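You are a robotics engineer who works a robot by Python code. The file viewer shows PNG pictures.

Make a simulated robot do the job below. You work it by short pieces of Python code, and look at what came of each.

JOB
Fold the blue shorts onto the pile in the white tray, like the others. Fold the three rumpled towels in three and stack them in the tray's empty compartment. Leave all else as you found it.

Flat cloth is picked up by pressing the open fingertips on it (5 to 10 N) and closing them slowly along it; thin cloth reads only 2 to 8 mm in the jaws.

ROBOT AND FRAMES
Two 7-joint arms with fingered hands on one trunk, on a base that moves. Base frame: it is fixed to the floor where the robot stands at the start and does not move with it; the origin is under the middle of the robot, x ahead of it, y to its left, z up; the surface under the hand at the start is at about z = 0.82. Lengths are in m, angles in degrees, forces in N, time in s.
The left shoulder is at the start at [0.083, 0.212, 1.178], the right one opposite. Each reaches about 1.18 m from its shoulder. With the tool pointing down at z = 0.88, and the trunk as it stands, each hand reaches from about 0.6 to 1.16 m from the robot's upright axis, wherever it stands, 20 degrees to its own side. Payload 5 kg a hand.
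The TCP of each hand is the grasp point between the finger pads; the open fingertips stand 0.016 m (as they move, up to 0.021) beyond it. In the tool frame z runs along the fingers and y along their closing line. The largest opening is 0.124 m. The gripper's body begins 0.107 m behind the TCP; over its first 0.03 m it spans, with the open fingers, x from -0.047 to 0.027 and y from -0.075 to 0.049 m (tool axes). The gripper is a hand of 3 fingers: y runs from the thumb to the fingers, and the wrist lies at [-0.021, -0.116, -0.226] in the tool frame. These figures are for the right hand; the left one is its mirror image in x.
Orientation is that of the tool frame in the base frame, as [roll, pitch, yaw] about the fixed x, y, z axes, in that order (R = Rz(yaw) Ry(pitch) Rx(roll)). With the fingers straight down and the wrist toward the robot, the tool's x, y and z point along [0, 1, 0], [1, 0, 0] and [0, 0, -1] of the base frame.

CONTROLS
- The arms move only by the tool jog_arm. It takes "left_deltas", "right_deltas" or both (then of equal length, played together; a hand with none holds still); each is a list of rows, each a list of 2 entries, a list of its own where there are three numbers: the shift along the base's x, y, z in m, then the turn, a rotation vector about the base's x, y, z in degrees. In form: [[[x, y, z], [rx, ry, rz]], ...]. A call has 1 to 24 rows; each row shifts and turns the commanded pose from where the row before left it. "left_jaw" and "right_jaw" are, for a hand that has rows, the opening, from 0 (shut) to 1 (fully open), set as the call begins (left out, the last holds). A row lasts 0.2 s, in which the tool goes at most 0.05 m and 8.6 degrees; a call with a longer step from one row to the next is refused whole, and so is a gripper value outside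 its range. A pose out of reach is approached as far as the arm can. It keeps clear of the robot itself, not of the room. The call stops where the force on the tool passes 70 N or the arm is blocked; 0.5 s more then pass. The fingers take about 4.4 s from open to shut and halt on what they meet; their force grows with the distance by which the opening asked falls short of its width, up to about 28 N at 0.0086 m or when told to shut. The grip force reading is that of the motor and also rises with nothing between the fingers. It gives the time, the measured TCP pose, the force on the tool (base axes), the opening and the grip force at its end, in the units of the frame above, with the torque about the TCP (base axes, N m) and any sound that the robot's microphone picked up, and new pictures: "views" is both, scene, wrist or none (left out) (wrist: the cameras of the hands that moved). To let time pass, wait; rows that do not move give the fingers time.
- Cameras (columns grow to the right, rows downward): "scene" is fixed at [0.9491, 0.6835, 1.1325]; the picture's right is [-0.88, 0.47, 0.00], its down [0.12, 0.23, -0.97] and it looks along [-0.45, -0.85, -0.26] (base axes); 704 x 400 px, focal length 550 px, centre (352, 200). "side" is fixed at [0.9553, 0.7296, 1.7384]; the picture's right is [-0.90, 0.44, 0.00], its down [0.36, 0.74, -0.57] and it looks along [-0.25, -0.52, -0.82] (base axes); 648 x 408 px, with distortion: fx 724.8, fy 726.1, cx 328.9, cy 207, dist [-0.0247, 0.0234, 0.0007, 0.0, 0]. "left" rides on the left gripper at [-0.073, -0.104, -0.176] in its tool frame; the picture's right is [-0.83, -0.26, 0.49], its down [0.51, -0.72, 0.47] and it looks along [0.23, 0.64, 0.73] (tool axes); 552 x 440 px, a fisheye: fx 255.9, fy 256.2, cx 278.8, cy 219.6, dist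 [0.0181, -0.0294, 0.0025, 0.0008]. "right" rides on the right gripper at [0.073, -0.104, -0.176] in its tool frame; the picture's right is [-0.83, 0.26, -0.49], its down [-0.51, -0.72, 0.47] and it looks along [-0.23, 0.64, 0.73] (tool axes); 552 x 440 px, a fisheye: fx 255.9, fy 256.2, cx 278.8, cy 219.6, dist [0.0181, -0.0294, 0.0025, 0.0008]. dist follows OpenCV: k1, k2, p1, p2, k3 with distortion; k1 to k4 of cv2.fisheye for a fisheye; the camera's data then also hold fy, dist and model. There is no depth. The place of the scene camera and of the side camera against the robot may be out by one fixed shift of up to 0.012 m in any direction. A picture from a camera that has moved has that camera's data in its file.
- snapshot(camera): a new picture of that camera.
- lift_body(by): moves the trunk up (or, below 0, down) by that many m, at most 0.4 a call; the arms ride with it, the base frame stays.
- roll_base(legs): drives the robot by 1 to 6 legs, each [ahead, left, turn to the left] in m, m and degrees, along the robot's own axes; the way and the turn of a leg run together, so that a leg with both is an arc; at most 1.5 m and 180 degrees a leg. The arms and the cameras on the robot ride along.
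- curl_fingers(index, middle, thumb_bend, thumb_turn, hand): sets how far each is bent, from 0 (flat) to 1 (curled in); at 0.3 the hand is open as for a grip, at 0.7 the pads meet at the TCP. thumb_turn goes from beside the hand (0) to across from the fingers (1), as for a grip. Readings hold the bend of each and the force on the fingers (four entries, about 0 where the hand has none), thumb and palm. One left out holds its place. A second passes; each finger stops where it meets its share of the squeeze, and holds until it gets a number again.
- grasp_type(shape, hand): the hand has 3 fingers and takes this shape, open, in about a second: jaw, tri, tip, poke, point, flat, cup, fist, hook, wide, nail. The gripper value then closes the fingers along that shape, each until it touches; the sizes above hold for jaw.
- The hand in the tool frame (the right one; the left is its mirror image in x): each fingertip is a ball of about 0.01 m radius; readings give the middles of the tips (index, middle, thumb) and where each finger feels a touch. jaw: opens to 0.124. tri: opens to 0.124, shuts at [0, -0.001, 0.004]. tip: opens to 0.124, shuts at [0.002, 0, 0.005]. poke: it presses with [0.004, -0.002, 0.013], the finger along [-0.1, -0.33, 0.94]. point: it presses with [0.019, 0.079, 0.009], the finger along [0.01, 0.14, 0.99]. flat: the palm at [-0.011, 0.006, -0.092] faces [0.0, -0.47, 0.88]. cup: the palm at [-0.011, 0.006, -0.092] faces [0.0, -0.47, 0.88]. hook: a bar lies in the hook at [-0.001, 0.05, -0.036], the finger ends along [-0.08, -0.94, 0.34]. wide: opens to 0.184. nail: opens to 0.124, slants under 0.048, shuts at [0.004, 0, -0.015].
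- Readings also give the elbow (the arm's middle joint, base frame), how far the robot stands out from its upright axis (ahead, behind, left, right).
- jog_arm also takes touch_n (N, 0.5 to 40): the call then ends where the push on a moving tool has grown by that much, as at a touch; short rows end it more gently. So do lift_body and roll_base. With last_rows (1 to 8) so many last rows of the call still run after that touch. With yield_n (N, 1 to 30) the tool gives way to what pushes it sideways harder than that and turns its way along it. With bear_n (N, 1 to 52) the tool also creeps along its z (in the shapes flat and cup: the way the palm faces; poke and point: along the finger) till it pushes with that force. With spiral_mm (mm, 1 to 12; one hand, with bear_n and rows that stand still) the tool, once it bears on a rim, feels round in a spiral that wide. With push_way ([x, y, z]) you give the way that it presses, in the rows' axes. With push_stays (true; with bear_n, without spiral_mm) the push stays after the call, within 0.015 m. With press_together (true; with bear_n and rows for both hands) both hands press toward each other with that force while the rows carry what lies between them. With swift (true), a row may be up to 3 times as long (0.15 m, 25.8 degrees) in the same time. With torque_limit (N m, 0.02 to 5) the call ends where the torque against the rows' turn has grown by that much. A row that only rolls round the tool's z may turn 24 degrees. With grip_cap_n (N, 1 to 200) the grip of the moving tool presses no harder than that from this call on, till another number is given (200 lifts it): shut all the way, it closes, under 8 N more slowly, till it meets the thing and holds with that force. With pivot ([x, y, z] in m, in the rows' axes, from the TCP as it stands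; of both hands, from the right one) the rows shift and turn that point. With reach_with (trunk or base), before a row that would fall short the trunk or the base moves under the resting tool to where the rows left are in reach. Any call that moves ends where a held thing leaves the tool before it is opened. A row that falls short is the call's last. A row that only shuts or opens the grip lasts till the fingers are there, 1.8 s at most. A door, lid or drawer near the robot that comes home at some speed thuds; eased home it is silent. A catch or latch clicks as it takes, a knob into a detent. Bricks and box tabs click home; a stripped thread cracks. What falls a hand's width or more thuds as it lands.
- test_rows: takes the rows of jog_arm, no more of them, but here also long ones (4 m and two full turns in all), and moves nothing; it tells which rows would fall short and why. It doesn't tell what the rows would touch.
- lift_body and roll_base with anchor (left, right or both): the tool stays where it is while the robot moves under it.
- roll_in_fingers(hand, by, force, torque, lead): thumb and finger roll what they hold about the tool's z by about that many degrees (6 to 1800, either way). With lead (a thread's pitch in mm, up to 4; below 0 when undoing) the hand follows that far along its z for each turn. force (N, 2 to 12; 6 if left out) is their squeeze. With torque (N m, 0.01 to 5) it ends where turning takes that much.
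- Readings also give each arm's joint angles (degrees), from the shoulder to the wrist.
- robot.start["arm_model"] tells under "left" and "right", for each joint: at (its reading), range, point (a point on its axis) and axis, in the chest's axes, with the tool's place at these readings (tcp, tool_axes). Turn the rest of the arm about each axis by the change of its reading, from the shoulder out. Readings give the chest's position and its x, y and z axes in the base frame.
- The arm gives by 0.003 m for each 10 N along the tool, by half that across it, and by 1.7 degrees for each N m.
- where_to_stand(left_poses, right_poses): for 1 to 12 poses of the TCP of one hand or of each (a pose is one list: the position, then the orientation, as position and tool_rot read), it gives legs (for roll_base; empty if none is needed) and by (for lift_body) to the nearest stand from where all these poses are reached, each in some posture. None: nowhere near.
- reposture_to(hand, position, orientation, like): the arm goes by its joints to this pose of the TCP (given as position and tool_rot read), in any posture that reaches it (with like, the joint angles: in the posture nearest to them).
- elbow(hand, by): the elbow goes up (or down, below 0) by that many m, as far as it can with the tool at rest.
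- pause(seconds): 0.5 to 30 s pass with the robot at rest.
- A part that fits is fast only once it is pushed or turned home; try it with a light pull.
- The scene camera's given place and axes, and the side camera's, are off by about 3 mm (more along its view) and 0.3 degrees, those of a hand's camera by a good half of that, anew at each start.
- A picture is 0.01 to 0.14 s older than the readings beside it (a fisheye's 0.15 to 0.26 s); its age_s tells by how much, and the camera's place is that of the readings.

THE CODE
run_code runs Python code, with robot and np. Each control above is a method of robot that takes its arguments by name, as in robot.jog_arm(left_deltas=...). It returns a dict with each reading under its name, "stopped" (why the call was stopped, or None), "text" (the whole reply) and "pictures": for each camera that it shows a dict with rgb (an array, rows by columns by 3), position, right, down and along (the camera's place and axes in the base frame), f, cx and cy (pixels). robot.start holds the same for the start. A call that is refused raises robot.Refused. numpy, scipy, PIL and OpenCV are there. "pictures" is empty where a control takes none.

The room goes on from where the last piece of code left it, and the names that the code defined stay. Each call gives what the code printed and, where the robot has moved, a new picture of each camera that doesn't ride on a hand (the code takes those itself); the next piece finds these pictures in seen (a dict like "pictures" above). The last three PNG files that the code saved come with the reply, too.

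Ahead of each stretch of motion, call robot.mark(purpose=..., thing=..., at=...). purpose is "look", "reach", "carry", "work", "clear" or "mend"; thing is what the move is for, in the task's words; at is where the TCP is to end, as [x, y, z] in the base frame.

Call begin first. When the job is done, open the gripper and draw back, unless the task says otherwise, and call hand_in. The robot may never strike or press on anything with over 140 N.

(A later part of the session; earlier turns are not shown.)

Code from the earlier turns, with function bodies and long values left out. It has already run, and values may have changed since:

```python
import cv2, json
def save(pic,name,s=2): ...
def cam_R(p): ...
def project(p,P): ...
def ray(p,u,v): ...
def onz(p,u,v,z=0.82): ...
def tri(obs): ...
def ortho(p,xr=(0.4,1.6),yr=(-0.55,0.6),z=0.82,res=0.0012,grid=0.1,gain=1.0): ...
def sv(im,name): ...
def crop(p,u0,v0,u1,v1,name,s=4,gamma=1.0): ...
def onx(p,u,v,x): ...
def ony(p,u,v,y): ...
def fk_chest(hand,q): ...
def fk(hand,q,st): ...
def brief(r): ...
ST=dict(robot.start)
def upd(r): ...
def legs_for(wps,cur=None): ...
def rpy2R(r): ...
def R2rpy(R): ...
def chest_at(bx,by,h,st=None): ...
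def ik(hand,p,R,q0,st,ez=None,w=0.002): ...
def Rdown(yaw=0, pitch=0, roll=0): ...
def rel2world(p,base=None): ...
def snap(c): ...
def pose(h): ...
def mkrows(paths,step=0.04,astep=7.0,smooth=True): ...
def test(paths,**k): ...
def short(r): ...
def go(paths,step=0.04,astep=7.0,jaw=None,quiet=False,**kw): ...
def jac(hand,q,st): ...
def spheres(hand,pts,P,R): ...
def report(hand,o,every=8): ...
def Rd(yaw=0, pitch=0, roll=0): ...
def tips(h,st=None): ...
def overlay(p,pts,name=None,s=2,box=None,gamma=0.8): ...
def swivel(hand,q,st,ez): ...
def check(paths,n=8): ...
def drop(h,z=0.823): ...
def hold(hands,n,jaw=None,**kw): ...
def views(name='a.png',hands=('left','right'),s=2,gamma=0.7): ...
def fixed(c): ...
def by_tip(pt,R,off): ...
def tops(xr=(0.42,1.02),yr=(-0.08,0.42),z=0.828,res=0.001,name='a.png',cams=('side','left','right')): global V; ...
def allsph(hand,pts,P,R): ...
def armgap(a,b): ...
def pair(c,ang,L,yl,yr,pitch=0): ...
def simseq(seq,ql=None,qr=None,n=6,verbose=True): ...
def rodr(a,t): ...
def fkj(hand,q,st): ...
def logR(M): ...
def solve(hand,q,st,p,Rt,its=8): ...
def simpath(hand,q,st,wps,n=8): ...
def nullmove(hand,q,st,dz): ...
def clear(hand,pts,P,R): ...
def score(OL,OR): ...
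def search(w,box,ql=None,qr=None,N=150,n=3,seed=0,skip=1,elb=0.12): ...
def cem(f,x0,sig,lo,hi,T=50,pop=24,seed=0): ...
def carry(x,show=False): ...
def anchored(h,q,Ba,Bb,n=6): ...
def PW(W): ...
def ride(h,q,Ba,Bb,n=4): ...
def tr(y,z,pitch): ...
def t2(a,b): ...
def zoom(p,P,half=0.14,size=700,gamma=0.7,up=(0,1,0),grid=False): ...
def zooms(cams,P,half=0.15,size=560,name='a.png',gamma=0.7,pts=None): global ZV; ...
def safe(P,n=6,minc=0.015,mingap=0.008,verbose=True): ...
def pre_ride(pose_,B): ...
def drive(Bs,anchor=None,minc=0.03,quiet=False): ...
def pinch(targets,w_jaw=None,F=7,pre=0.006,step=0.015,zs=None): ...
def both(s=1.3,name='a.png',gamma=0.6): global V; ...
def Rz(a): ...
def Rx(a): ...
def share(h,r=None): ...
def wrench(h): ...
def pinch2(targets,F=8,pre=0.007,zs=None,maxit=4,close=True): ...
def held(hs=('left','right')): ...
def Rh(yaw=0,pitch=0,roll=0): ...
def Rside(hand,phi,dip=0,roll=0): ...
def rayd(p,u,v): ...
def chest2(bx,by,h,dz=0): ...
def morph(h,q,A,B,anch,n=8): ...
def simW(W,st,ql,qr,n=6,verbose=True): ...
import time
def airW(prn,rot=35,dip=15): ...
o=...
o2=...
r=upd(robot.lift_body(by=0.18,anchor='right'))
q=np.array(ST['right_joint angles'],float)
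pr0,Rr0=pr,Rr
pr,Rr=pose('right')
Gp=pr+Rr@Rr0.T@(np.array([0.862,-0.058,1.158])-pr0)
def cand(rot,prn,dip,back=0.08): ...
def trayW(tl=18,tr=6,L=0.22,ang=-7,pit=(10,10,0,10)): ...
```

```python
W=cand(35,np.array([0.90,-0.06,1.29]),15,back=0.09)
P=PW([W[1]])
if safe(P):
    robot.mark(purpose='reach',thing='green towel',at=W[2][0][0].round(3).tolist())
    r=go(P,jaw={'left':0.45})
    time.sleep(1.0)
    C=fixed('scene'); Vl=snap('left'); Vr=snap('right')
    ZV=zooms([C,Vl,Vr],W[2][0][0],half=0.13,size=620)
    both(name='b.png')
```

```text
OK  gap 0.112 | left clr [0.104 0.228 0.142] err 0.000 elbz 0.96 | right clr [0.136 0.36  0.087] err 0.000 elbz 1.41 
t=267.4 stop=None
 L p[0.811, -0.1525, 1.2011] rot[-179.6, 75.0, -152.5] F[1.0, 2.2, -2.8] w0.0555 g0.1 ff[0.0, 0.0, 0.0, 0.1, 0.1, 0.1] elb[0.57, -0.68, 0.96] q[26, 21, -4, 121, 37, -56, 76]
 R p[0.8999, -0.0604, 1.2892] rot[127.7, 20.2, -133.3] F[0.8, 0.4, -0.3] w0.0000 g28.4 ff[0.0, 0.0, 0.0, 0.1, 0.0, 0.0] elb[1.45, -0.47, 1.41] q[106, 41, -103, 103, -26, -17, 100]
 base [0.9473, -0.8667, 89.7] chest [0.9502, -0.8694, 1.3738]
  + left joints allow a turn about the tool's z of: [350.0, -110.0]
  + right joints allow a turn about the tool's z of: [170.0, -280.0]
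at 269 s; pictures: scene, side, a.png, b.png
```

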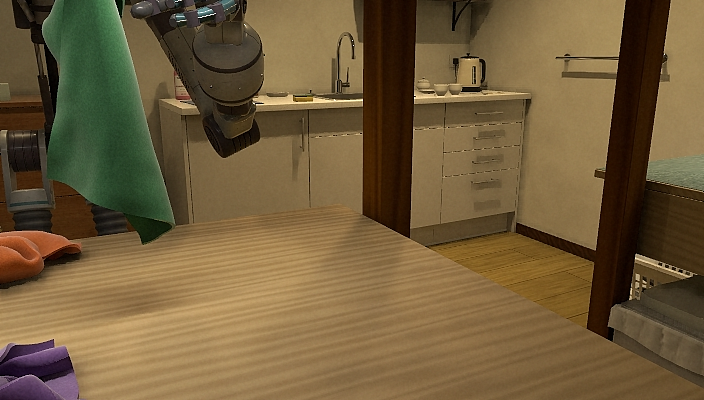

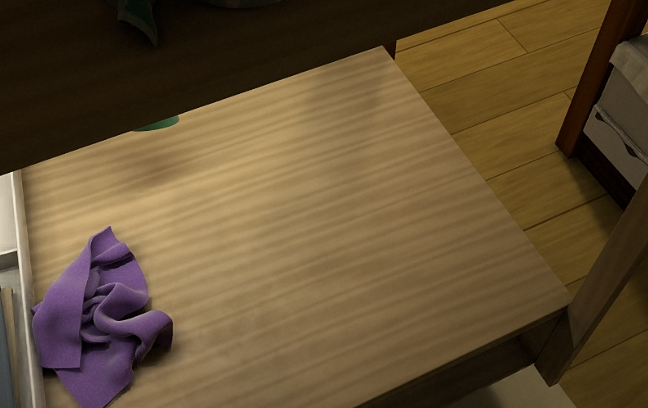

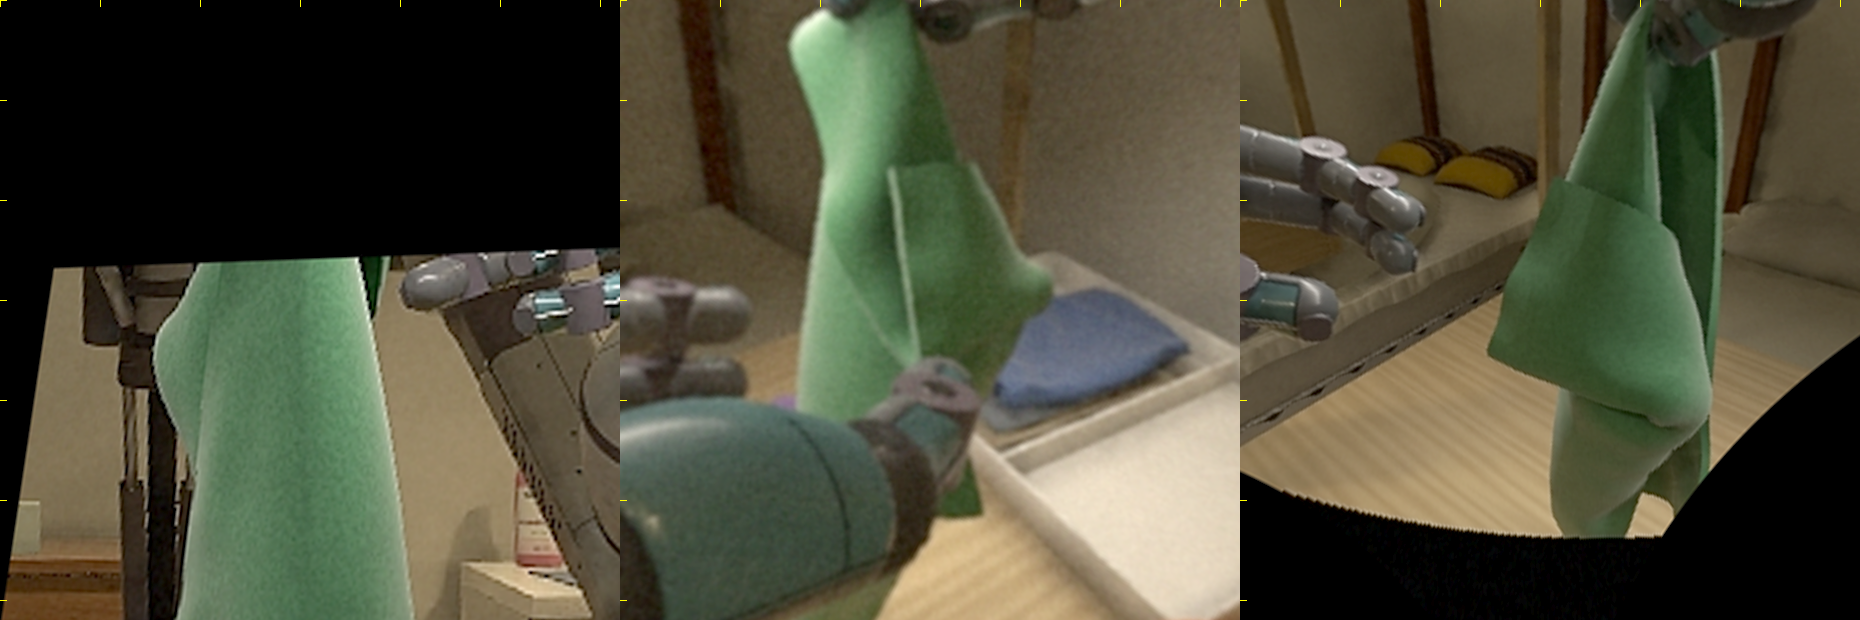

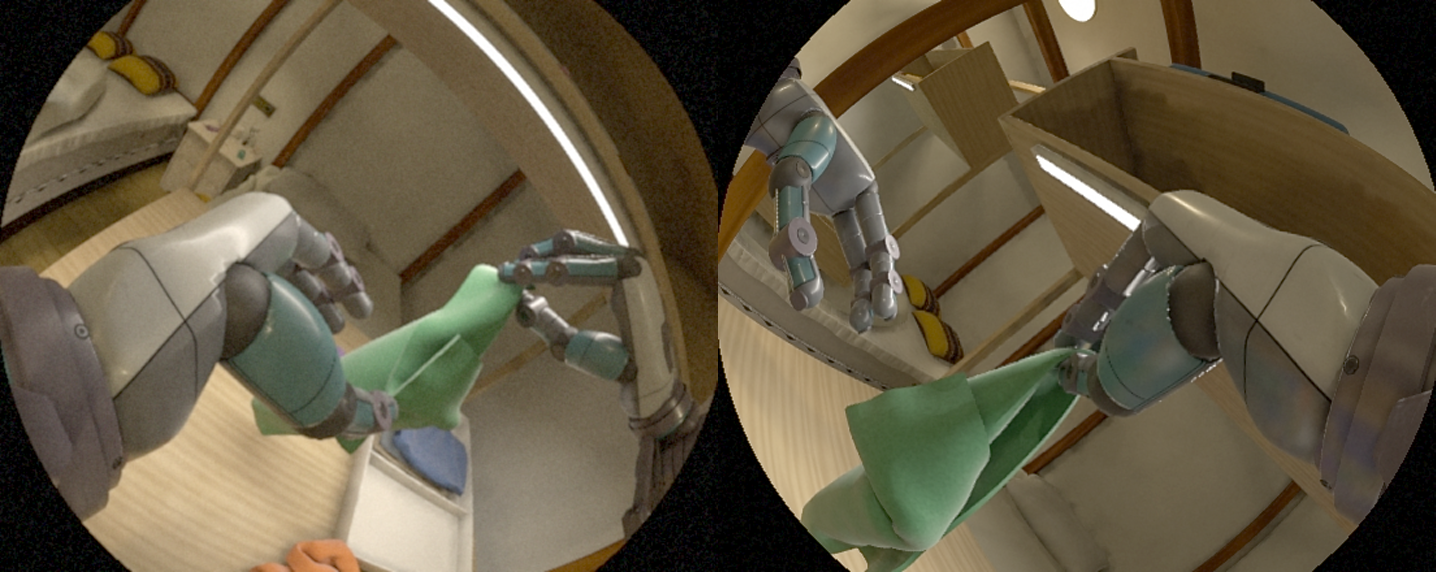

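```python
G2=tri([(ZV[1],893-620,168),(ZV[2],1553-1240,178)]); U=tri([(ZV[1],915-620,362),(ZV[2],1490-1240,352)]); TR=tri([(ZV[1],975-620,165),(ZV[2],1678-1240,232)]); BR=tri([(ZV[1],1050-620,290),(ZV[2],1700-1240,415)])
print(G2,U,TR,BR)
pl,Rl=pose('left')
for X in (G2,U,TR,BR): print((Rl.T@(X[0]-pl)).round(3))
ZV=zooms([Vl,Vr,C],[0.885,-0.105,1.21],half=0.085,size=620,gamma=0.9)
def mk(n,p):
    im=p['rgb']; 
print(tips('left'))
```

```text
(array([ 0.8813, -0.1004,  1.2331]), array([0.0038, 0.0038])) (array([ 0.8702, -0.1293,  1.1625]), array([0.0046, 0.0046])) (array([ 0.9319, -0.0932,  1.2222]), array([0.0047, 0.0047])) (array([ 0.9594, -0.1181,  1.165 ]), array([0.0014, 0.0014]))
[-0.053  0.014  0.075]
[ 0.021 -0.006  0.071]
[-0.055 -0.002  0.125]
[-0.003 -0.037  0.152]
[[ 0.8014 -0.1164  1.209 ]
 [ 0.7943 -0.1182  1.1839]
 [ 0.8318 -0.1857  1.2005]]
at 269 s; pictures: a.png
```

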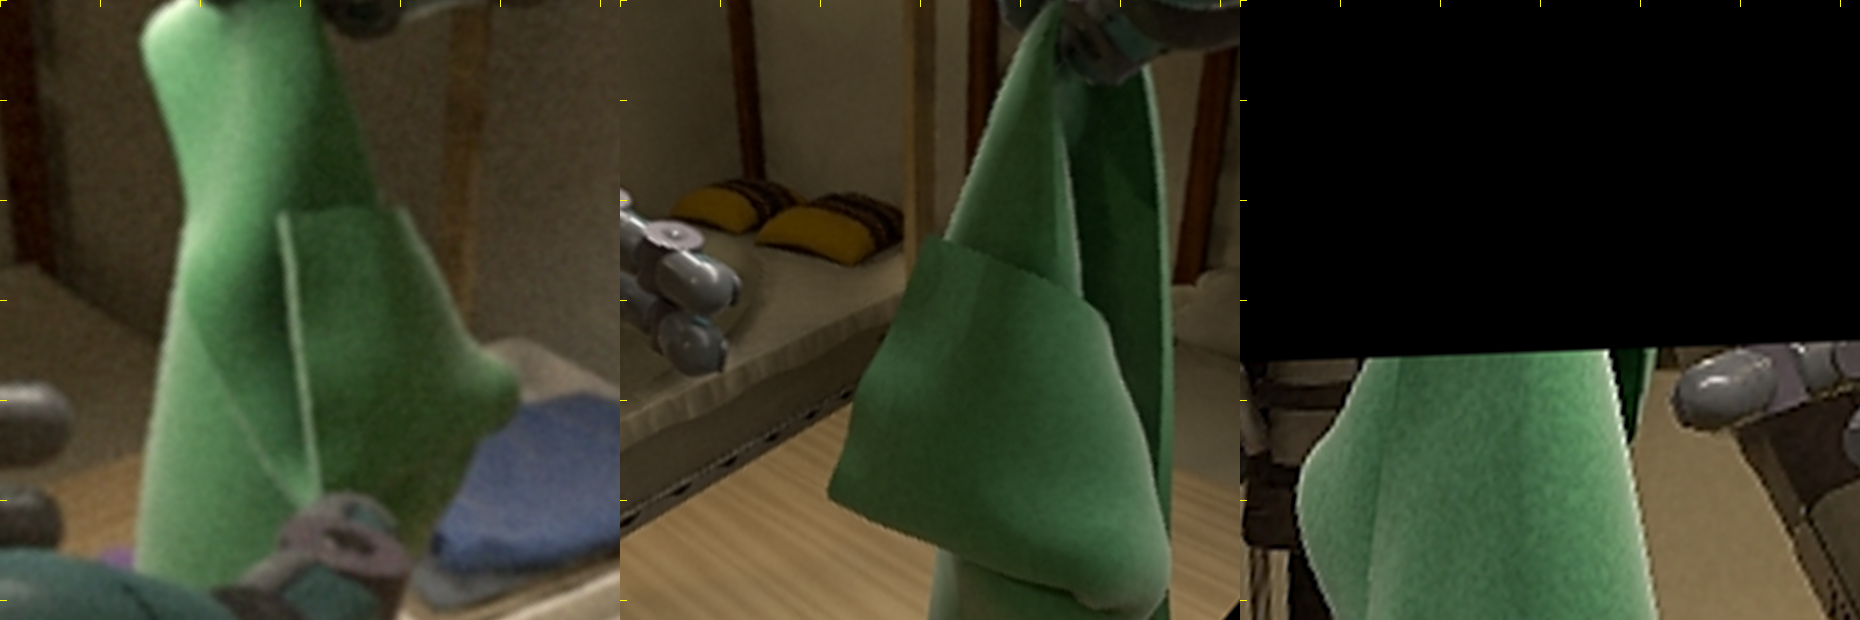

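```python
pl,Rl=pose('left'); prn,Rn=pose('right')
g=pl+Rl@np.array([0.005,-0.003,0.089])
sp=np.array([0.792,-0.145,1.275]); mid=np.array([0.835,-0.135,1.21])
Pall={'left':[(g,Rl),(mid,Rside('left',31,38)),(sp,Rside('left',36,62))]}
if safe(Pall):
    robot.mark(purpose='reach',thing='green towel',at=g.round(3).tolist())
    r=go({'left':[(g,Rl)]},step=0.03,quiet=True)
    Vl=snap('left'); Vr=snap('right'); ZV=zooms([Vl,Vr],g,half=0.085,size=620,gamma=0.9,name='b.png')
    r=hold(['left'],2,jaw=0); held()
    if ST['left_grasp_force']<15: r=hold(['left'],2,jaw=0); held()
    Vl=snap('left'); Vr=snap('right'); ZV=zooms([Vl,Vr],g,half=0.085,size=620,gamma=0.9)
```

```text
OK  gap 0.065 | left clr [0.17  0.194 0.123] err 0.000 elbz 1.12 
grip {'left': (28.6, [0.0086, 0.0069, -0.0141]), 'right': (27.7, [0.0049, 0.0035, -0.0133])}
at 276 s; pictures: scene, side, b.png, a.png
```

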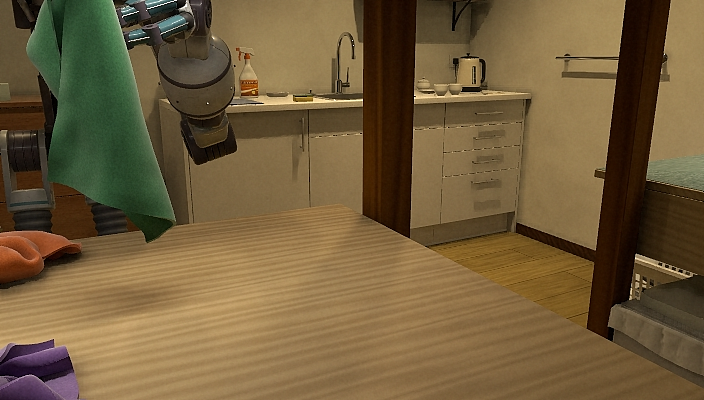

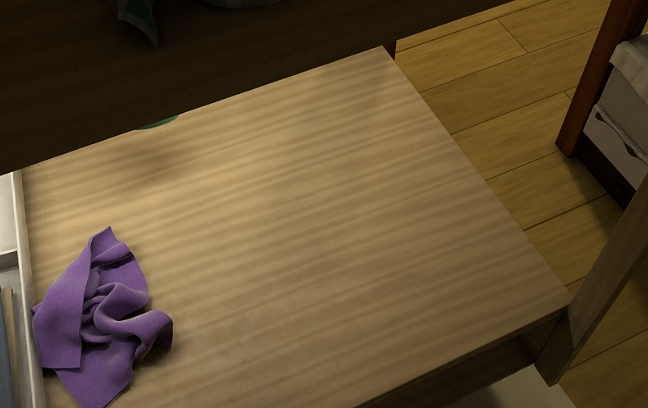

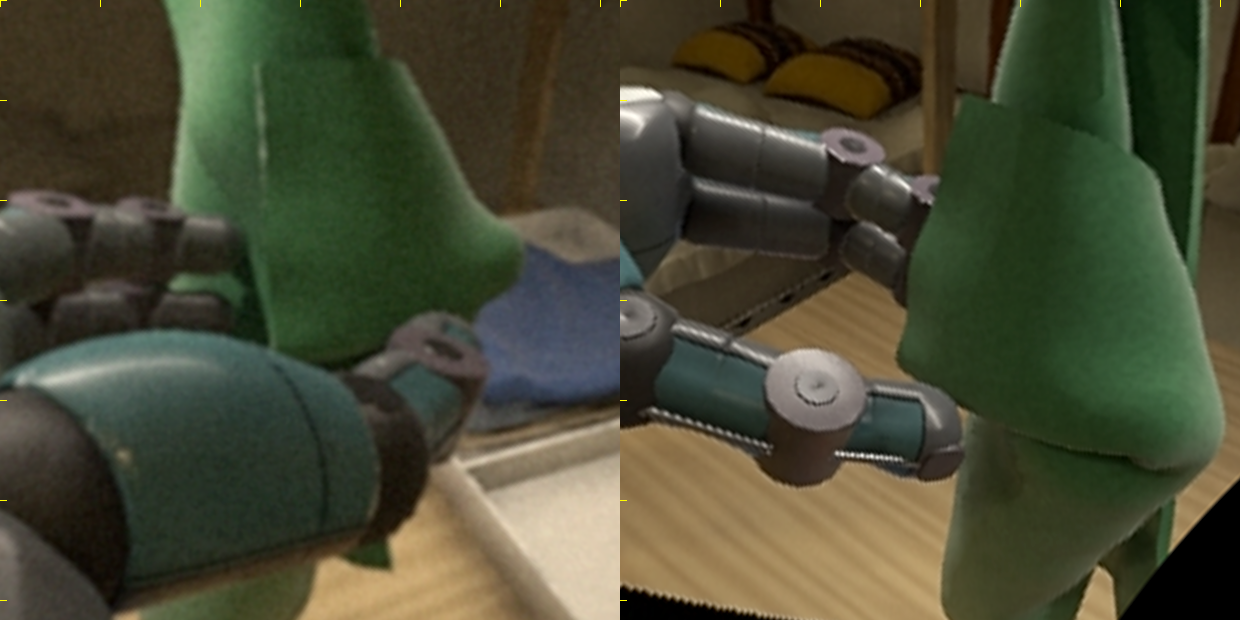

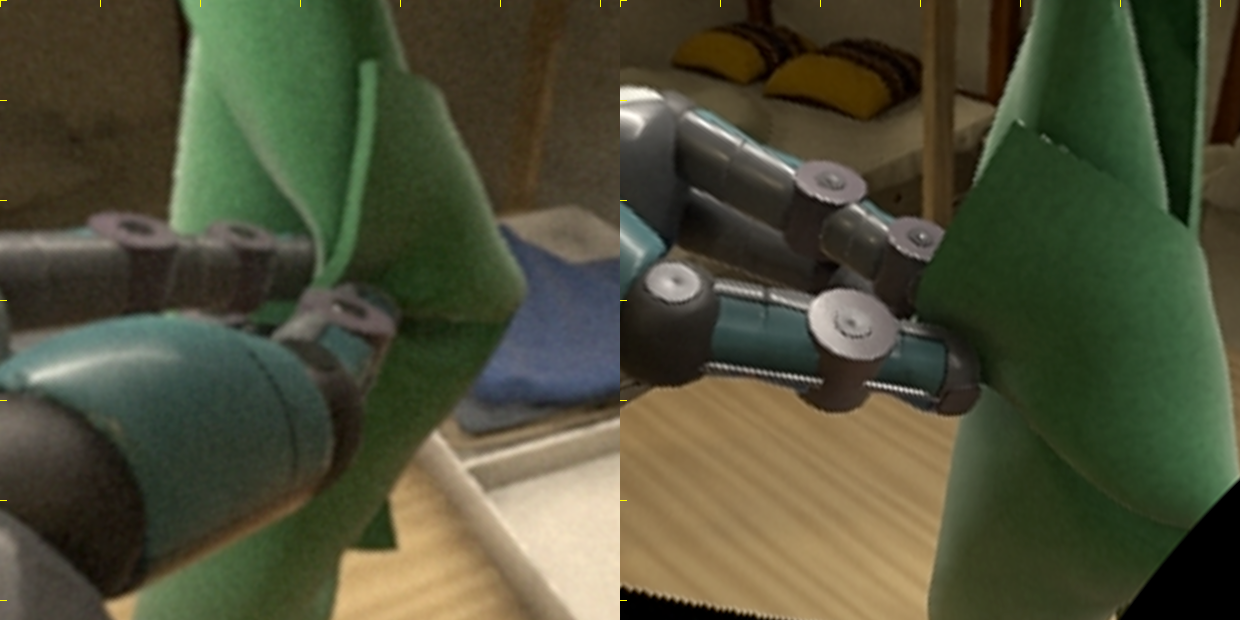

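```python
robot.mark(purpose='work',thing='green towel',at=sp.tolist())
r=go({'left':Pall['left'][1:]},step=0.03); held()
time.sleep(0.6)
C=fixed('scene'); Vl=snap('left'); Vr=snap('right')
ZV=zooms([C,Vl,Vr],[0.86,-0.10,1.15],half=0.2,size=620)
```

```text
t=278.5 stop=None
 L p[0.7926, -0.1456, 1.273] rot[179.9, 28.3, -144.3] F[1.3, 1.1, -1.0] w0.0000 g28.1 ff[0.1, 0.1, 0.1, 0.0, 0.0, 0.0] elb[0.55, -0.49, 1.11] q[59, 25, -22, 117, 24, -111, 75]
 R p[0.8998, -0.0603, 1.2891] rot[127.7, 20.1, -133.2] F[0.0, -0.3, -0.4] w0.0000 g27.9 ff[0.0, 0.1, 0.0, 0.0, 0.1, 0.0] elb[1.45, -0.47, 1.41] q[106, 41, -103, 103, -26, -17, 100]
 base [0.9473, -0.8667, 89.7] chest [0.9507, -0.8691, 1.3736]
  + left joints allow a turn about the tool's z of: [260.0, -80.0]
grip {'left': (28.1, [0.0089, 0.0082, -0.0142]), 'right': (27.9, [0.0049, 0.0035, -0.0133])}
at 280 s; pictures: scene, side, a.png
```

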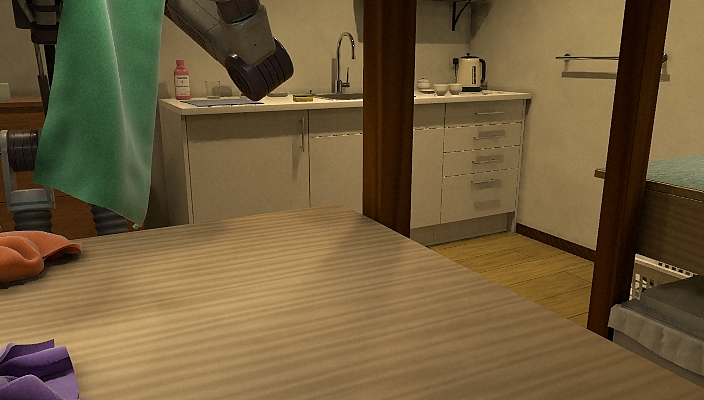

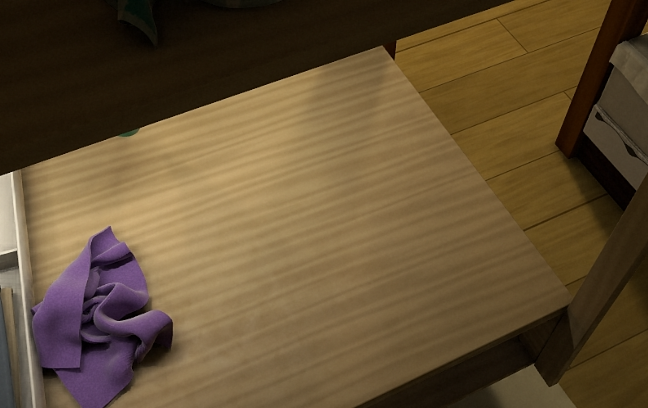

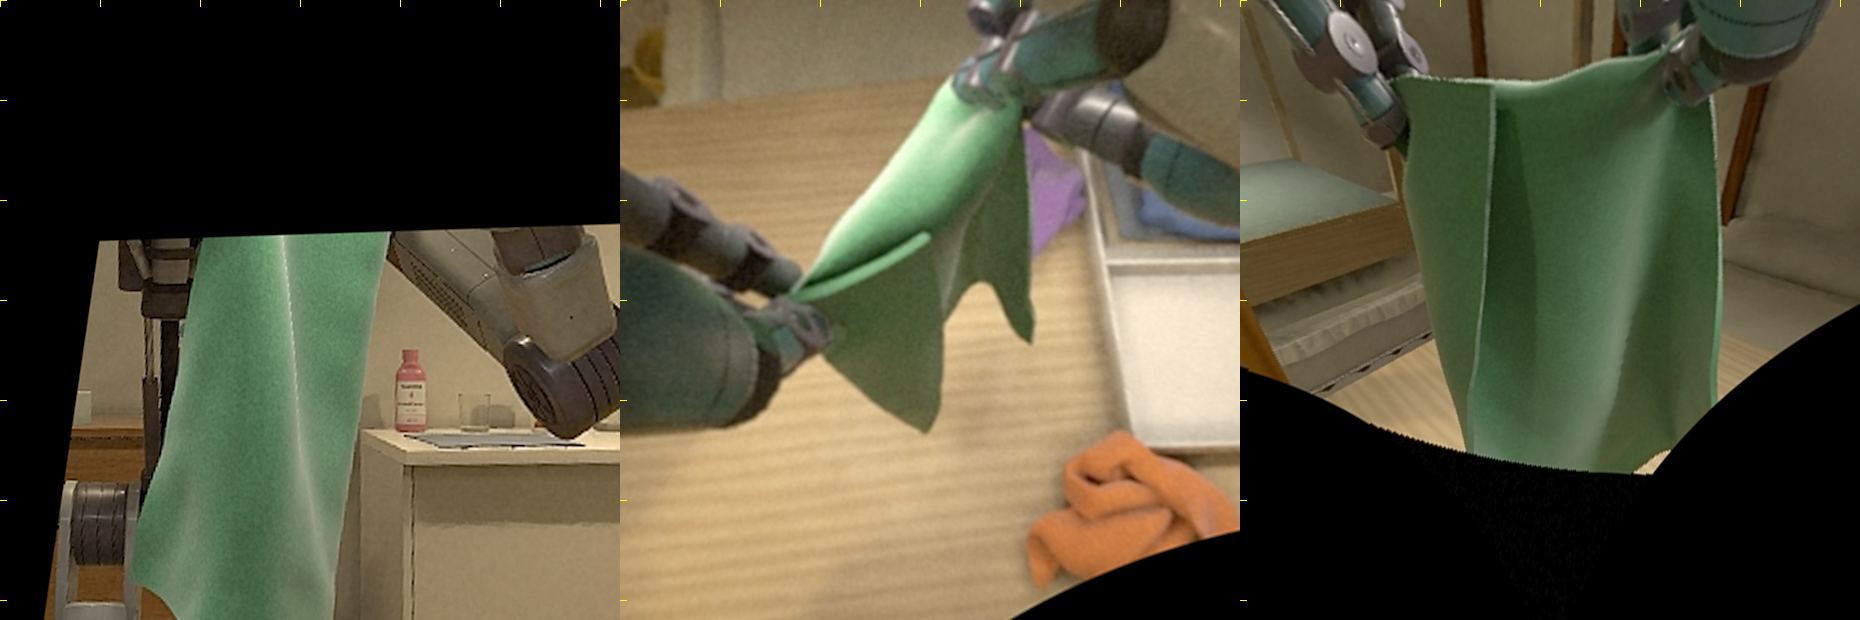

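```python
P={'left':[([0.765,-0.165,1.24],Rside('left',33,50)),([0.755,-0.175,1.12],Rside('left',30,18))]}
if safe(P):
    robot.mark(purpose='reach',thing='green towel',at=[0.755,-0.175,1.12])
    r=hold(['left'],1,jaw=0.45)
    r=go(P)
    time.sleep(0.8)
    C=fixed('scene'); Vl=snap('left'); Vr=snap('right')
    ZV=zooms([C,Vl,Vr],[0.87,-0.10,1.10],half=0.2,size=620)
```

```text
OK  gap 0.083 | left clr [0.159 0.207 0.132] err 0.000 elbz 0.93 
t=286.7 stop=None
 L p[0.7549, -0.1753, 1.1196] rot[179.7, 71.8, -150.2] F[1.0, 1.9, -2.5] w0.0566 g0.2 ff[0.0, 0.1, 0.0, 0.0, 0.0, 0.0] elb[0.57, -0.76, 0.93] q[16, 20, 3, 121, 39, -52, 67]
 R p[0.8997, -0.0603, 1.2908] rot[127.7, 20.2, -133.2] F[0.5, 0.4, -0.3] w0.0000 g28.0 ff[0.0, 0.1, 0.0, 0.0, 0.1, 0.0] elb[1.45, -0.47, 1.41] q[106, 41, -102, 103, -26, -17, 100]
 base [0.9473, -0.8667, 89.7] chest [0.9504, -0.8699, 1.3744]
  + left joints allow a turn about the tool's z of: [40.0, -120.0]
at 289 s; pictures: scene, side, a.png
```

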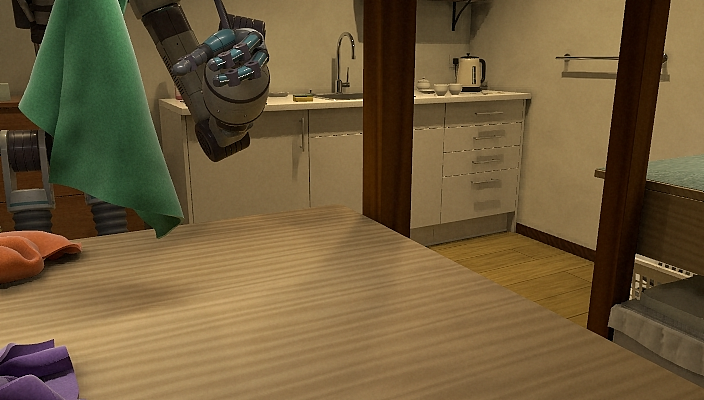

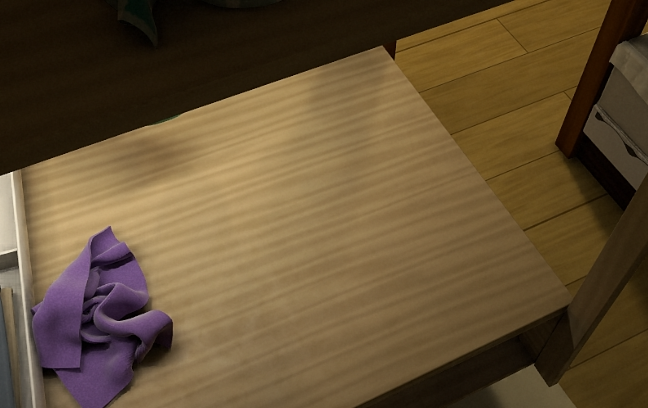

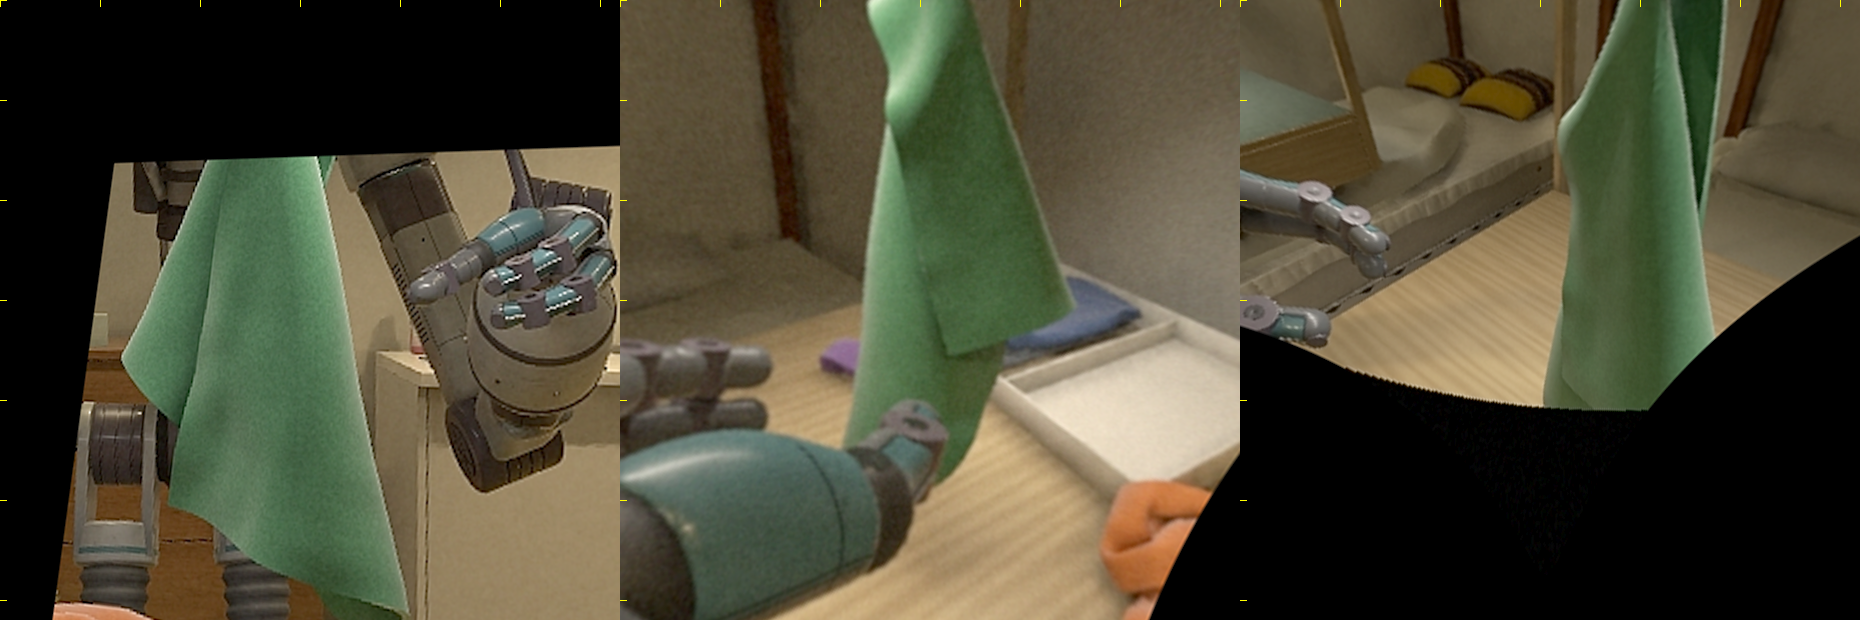

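```python
G2=tri([(ZV[1],947-620,354),(ZV[2],1562-1240,377)]); E=tri([(ZV[1],1075-620,310),(ZV[0],122,357)]); K=tri([(ZV[1],887-620,110),(ZV[2],1560-1240,125)])
print(G2,E,K)
ZV=zooms([C,Vl,Vr],G2[0]+[0,0,0.03],half=0.09,size=620,gamma=0.8)
```

```text
(array([ 0.8865, -0.1051,  1.0586]), array([0.0062, 0.0062])) (array([ 0.9925, -0.1233,  1.0706]), array([0.0021, 0.0021])) (array([ 0.8587, -0.0785,  1.2143]), array([0.0061, 0.0061]))
at 289 s; pictures: a.png
```

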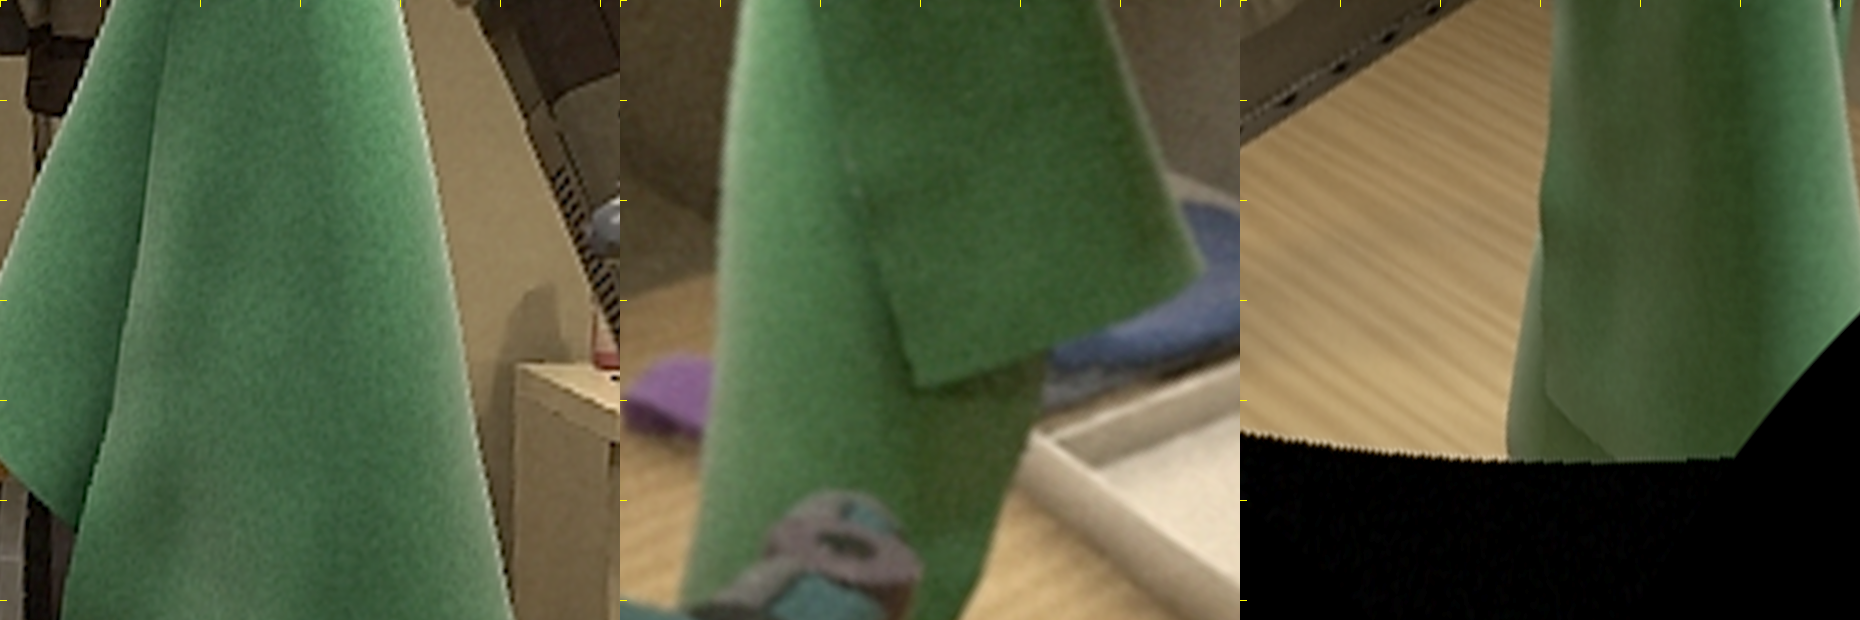

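```python
ZV=zooms([C,Vl,Vr],[0.88,-0.09,1.14],half=0.12,size=620,gamma=0.8)
def enh(im,lo=2,hi=98):
    g=im[...,1].astype(np.uint8); g=cv2.GaussianBlur(g,(0,0),1.2); return cv2.cvtColor(cv2.createCLAHE(4,(4,4)).apply(g),cv2.COLOR_GRAY2RGB)
# average a few frames to cut noise
def avg(c,n=4):
    ps=[fixed(c) if c in('side','scene') else snap(c) for i in range(n)]; p=dict(ps[-1]); p['rgb']=np.mean([x['rgb'] for x in ps],0).astype(np.uint8); return p
C,Vl,Vr=avg('scene',2),avg('left'),avg('right')
ZV=zooms([C,Vl,Vr],[0.88,-0.09,1.14],half=0.12,size=620,gamma=0.8)
sv(np.hstack([enh(z['rgb']) for z in ZV]),'b.png')
```

```text
at 293 s; pictures: a.png, b.png
```

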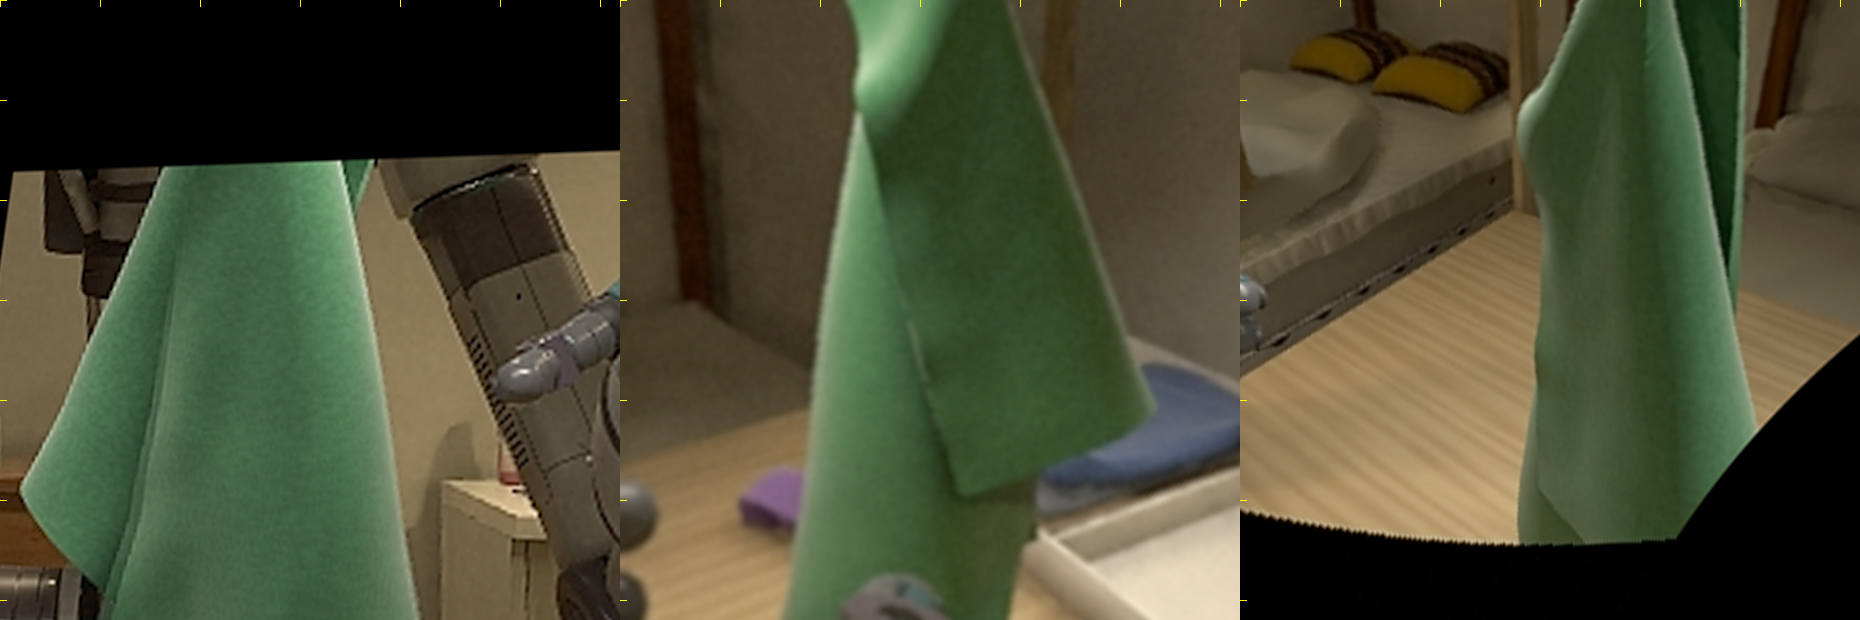

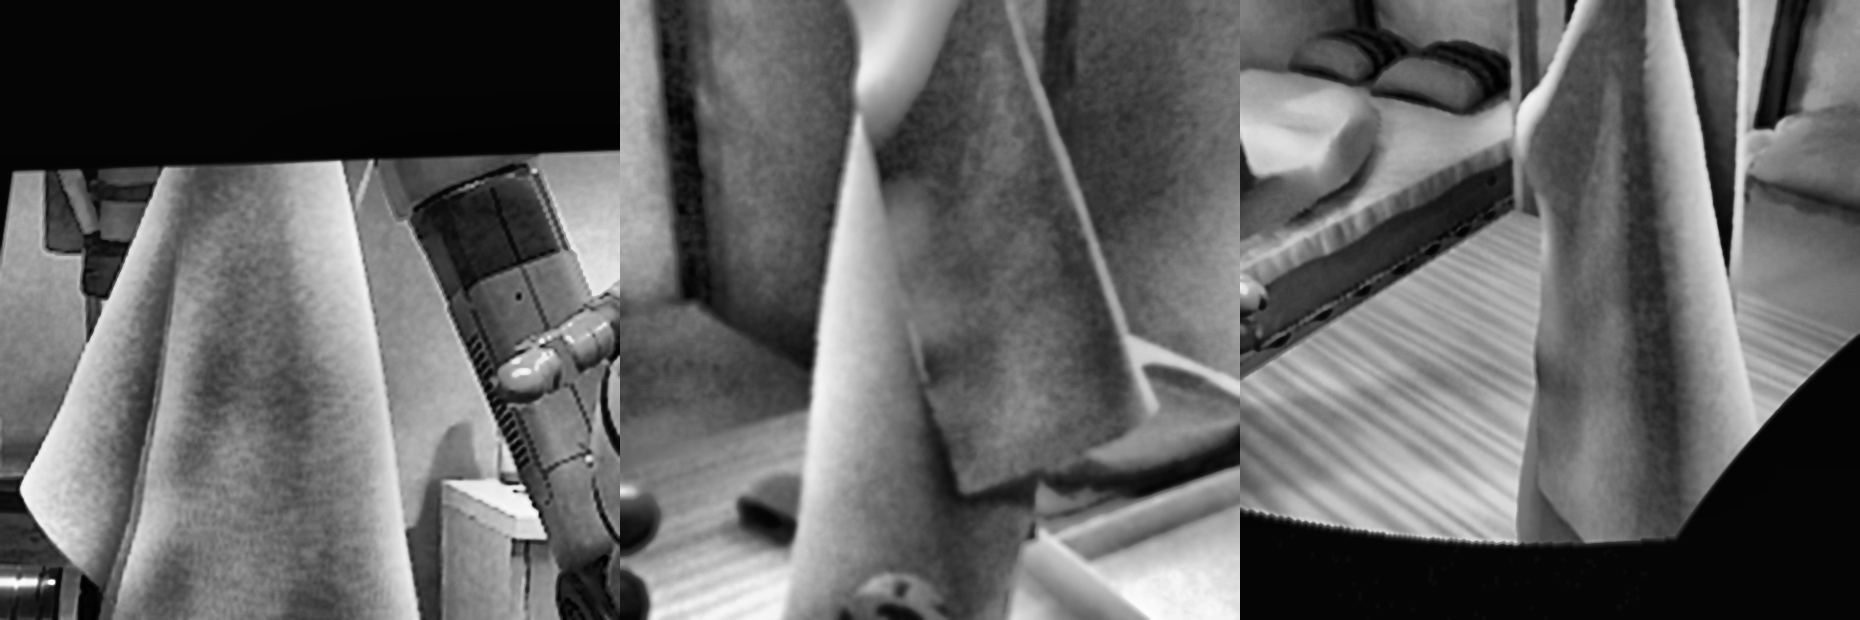

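```python
def plane(p,a,b):
    n=np.cross(ray(p,*a),ray(p,*b)); n/=np.linalg.norm(n); return n,n@np.array(p['position'])
def sect(pl,z):
    n,d=pl; m=np.linalg.norm(n[:2]); return n[:2]/m,(d-n[2]*z)/m
L_={'scene sil':plane(ZV[0],(375,350),(415,610)),'left sil':plane(ZV[1],(817-620,350),(792-620,590)),'right sil':plane(ZV[2],(1533-1240,420),(1518-1240,530)),
    'left edge':plane(ZV[1],(908-620,320),(958-620,490)),'right edge':plane(ZV[2],(1536-1240,370),(1539-1240,485)),
    'scene E':plane(ZV[0],(130,250),(22,490)),'left E':plane(ZV[1],(1080-620,220),(1155-620,405)),'right E':plane(ZV[2],(1715-1240,200),(1755-1240,420)),
    'left panel bottom':plane(ZV[1],(962-620,495),(1100-620,448))}
import matplotlib
```

```text
Traceback (most recent call last):
  File "code106", line 9, in <module>
    import matplotlib
ModuleNotFoundError: No module named 'matplotlib'
at 293 s; pictures: none, as the robot has not moved
```

```python
def plotsec(L_,zs,c=(0.91,-0.10),s=2500,size=620,pts=()):
    ims=[]
    for z in zs:
        im=np.full((size,size,3),255,np.uint8); T=lambda P:(int(size/2+(P[0]-c[0])*s),int(size/2-(P[1]-c[1])*s))
        for k in np.arange(-0.3,1.3,0.02):
            cv2.line(im,T((k,-1)),T((k,1)),(225,225,225),1); cv2.line(im,T((0,k)),T((2,k)),(225,225,225),1)
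            cv2.putText(im,'%.2f'%k,(T((k,0))[0]-15,12),0,0.35,(0,0,0),1); cv2.putText(im,'%.2f'%k,(2,T((0,k))[1]),0,0.35,(0,0,0),1)
        for nm,pl in L_.items():
            n,d=sect(pl,z); p0=np.array(c)+n*(d-n@np.array(c)); t=np.array([-n[1],n[0]])
            col=(255,0,0) if 'edge' in nm else (0,0,255) if 'sil' in nm else (0,150,0)
            cv2.line(im,T(p0-t*0.3),T(p0+t*0.3),col,1); cv2.putText(im,nm,T(p0+t*0.05),0,0.4,col,1)
        for P in pts: cv2.circle(im,T(P),4,(0,0,0),-1)
        cv2.putText(im,'z=%.3f'%z,(size-100,size-10),0,0.6,(0,0,0),1); ims.append(im)
    sv(np.hstack(ims),'a.png')
plotsec(L_,[1.06,1.085,1.12],pts=[G2[0],E[0]])
```

```text
at 293 s; pictures: a.png
```

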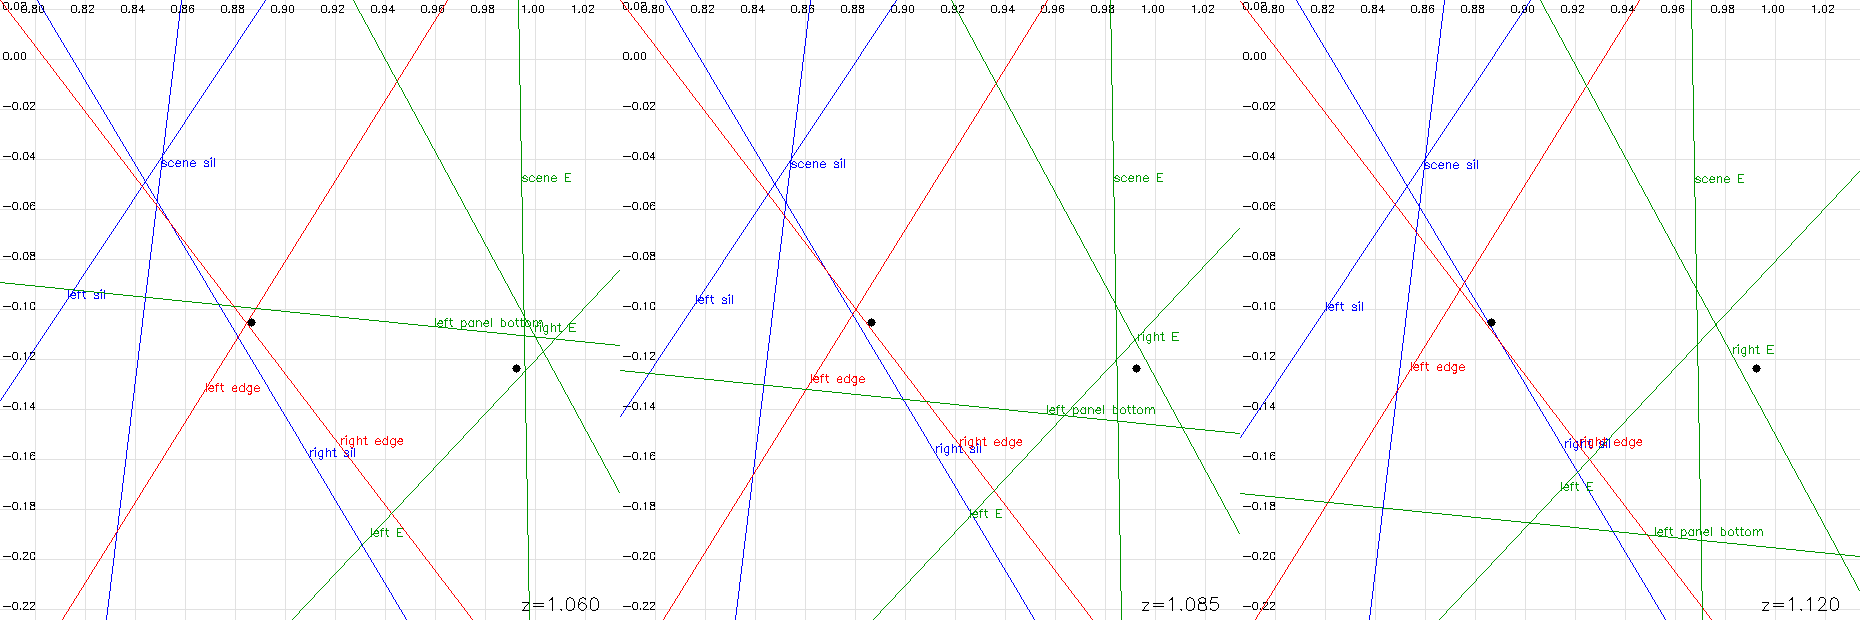

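```python
Rg=Rside('left',3,6); g=np.array([0.903,-0.120,1.084]); pre=g-Rg[:,2]*0.07
sp=pair([0.885,-0.085,1.27],10,0.215,-18,6,15)
Pall={'left':[(pre,Rg),(g,Rg),([0.83,-0.13,1.15],Rside('left',3,40)),sp[0]],'right':[(None,None),(None,None),(None,None),sp[1]]}
safe(Pall)
P={'left':[(pre,Rg)]}
if safe(P):
    robot.mark(purpose='reach',thing='green towel',at=g.tolist())
    r=go(P,jaw={'left':0.34}); time.sleep(0.5)
    C,Vl,Vr=fixed('scene'),avg('left',2),avg('right',2)
    ZV=zooms([C,Vl,Vr],[0.88,-0.105,1.09],half=0.09,size=620,gamma=0.8)
```

```text
OK  gap 0.046 | left clr [0.097 0.123 0.08 ] err 0.000 elbz 1.21 | right clr [0.138 0.374 0.041] err 0.000 elbz 1.68 
OK  gap 0.173 | left clr [0.11  0.132 0.265] err 0.000 elbz 0.97 
t=294.6 stop=None
 L p[0.8331, -0.1243, 1.0917] rot[179.9, 84.4, -177.0] F[1.2, 2.0, -2.8] w0.0414 g0.0 ff[0.1, 0.0, 0.1, 0.1, 0.1, 0.0] elb[0.56, -0.67, 0.96] q[28, 22, -7, 96, 87, -47, 31]
 R p[0.8992, -0.0609, 1.2915] rot[127.6, 20.2, -133.1] F[0.4, 0.6, -0.1] w0.0000 g28.6 ff[0.0, 0.1, 0.0, 0.1, 0.0, 0.1] elb[1.45, -0.47, 1.41] q[106, 41, -102, 103, -26, -17, 100]
 base [0.9473, -0.8667, 89.7] chest [0.9502, -0.8708, 1.3742]
  + left joints allow a turn about the tool's z of: [170.0, -170.0]
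at 297 s; pictures: scene, side, a.png
```

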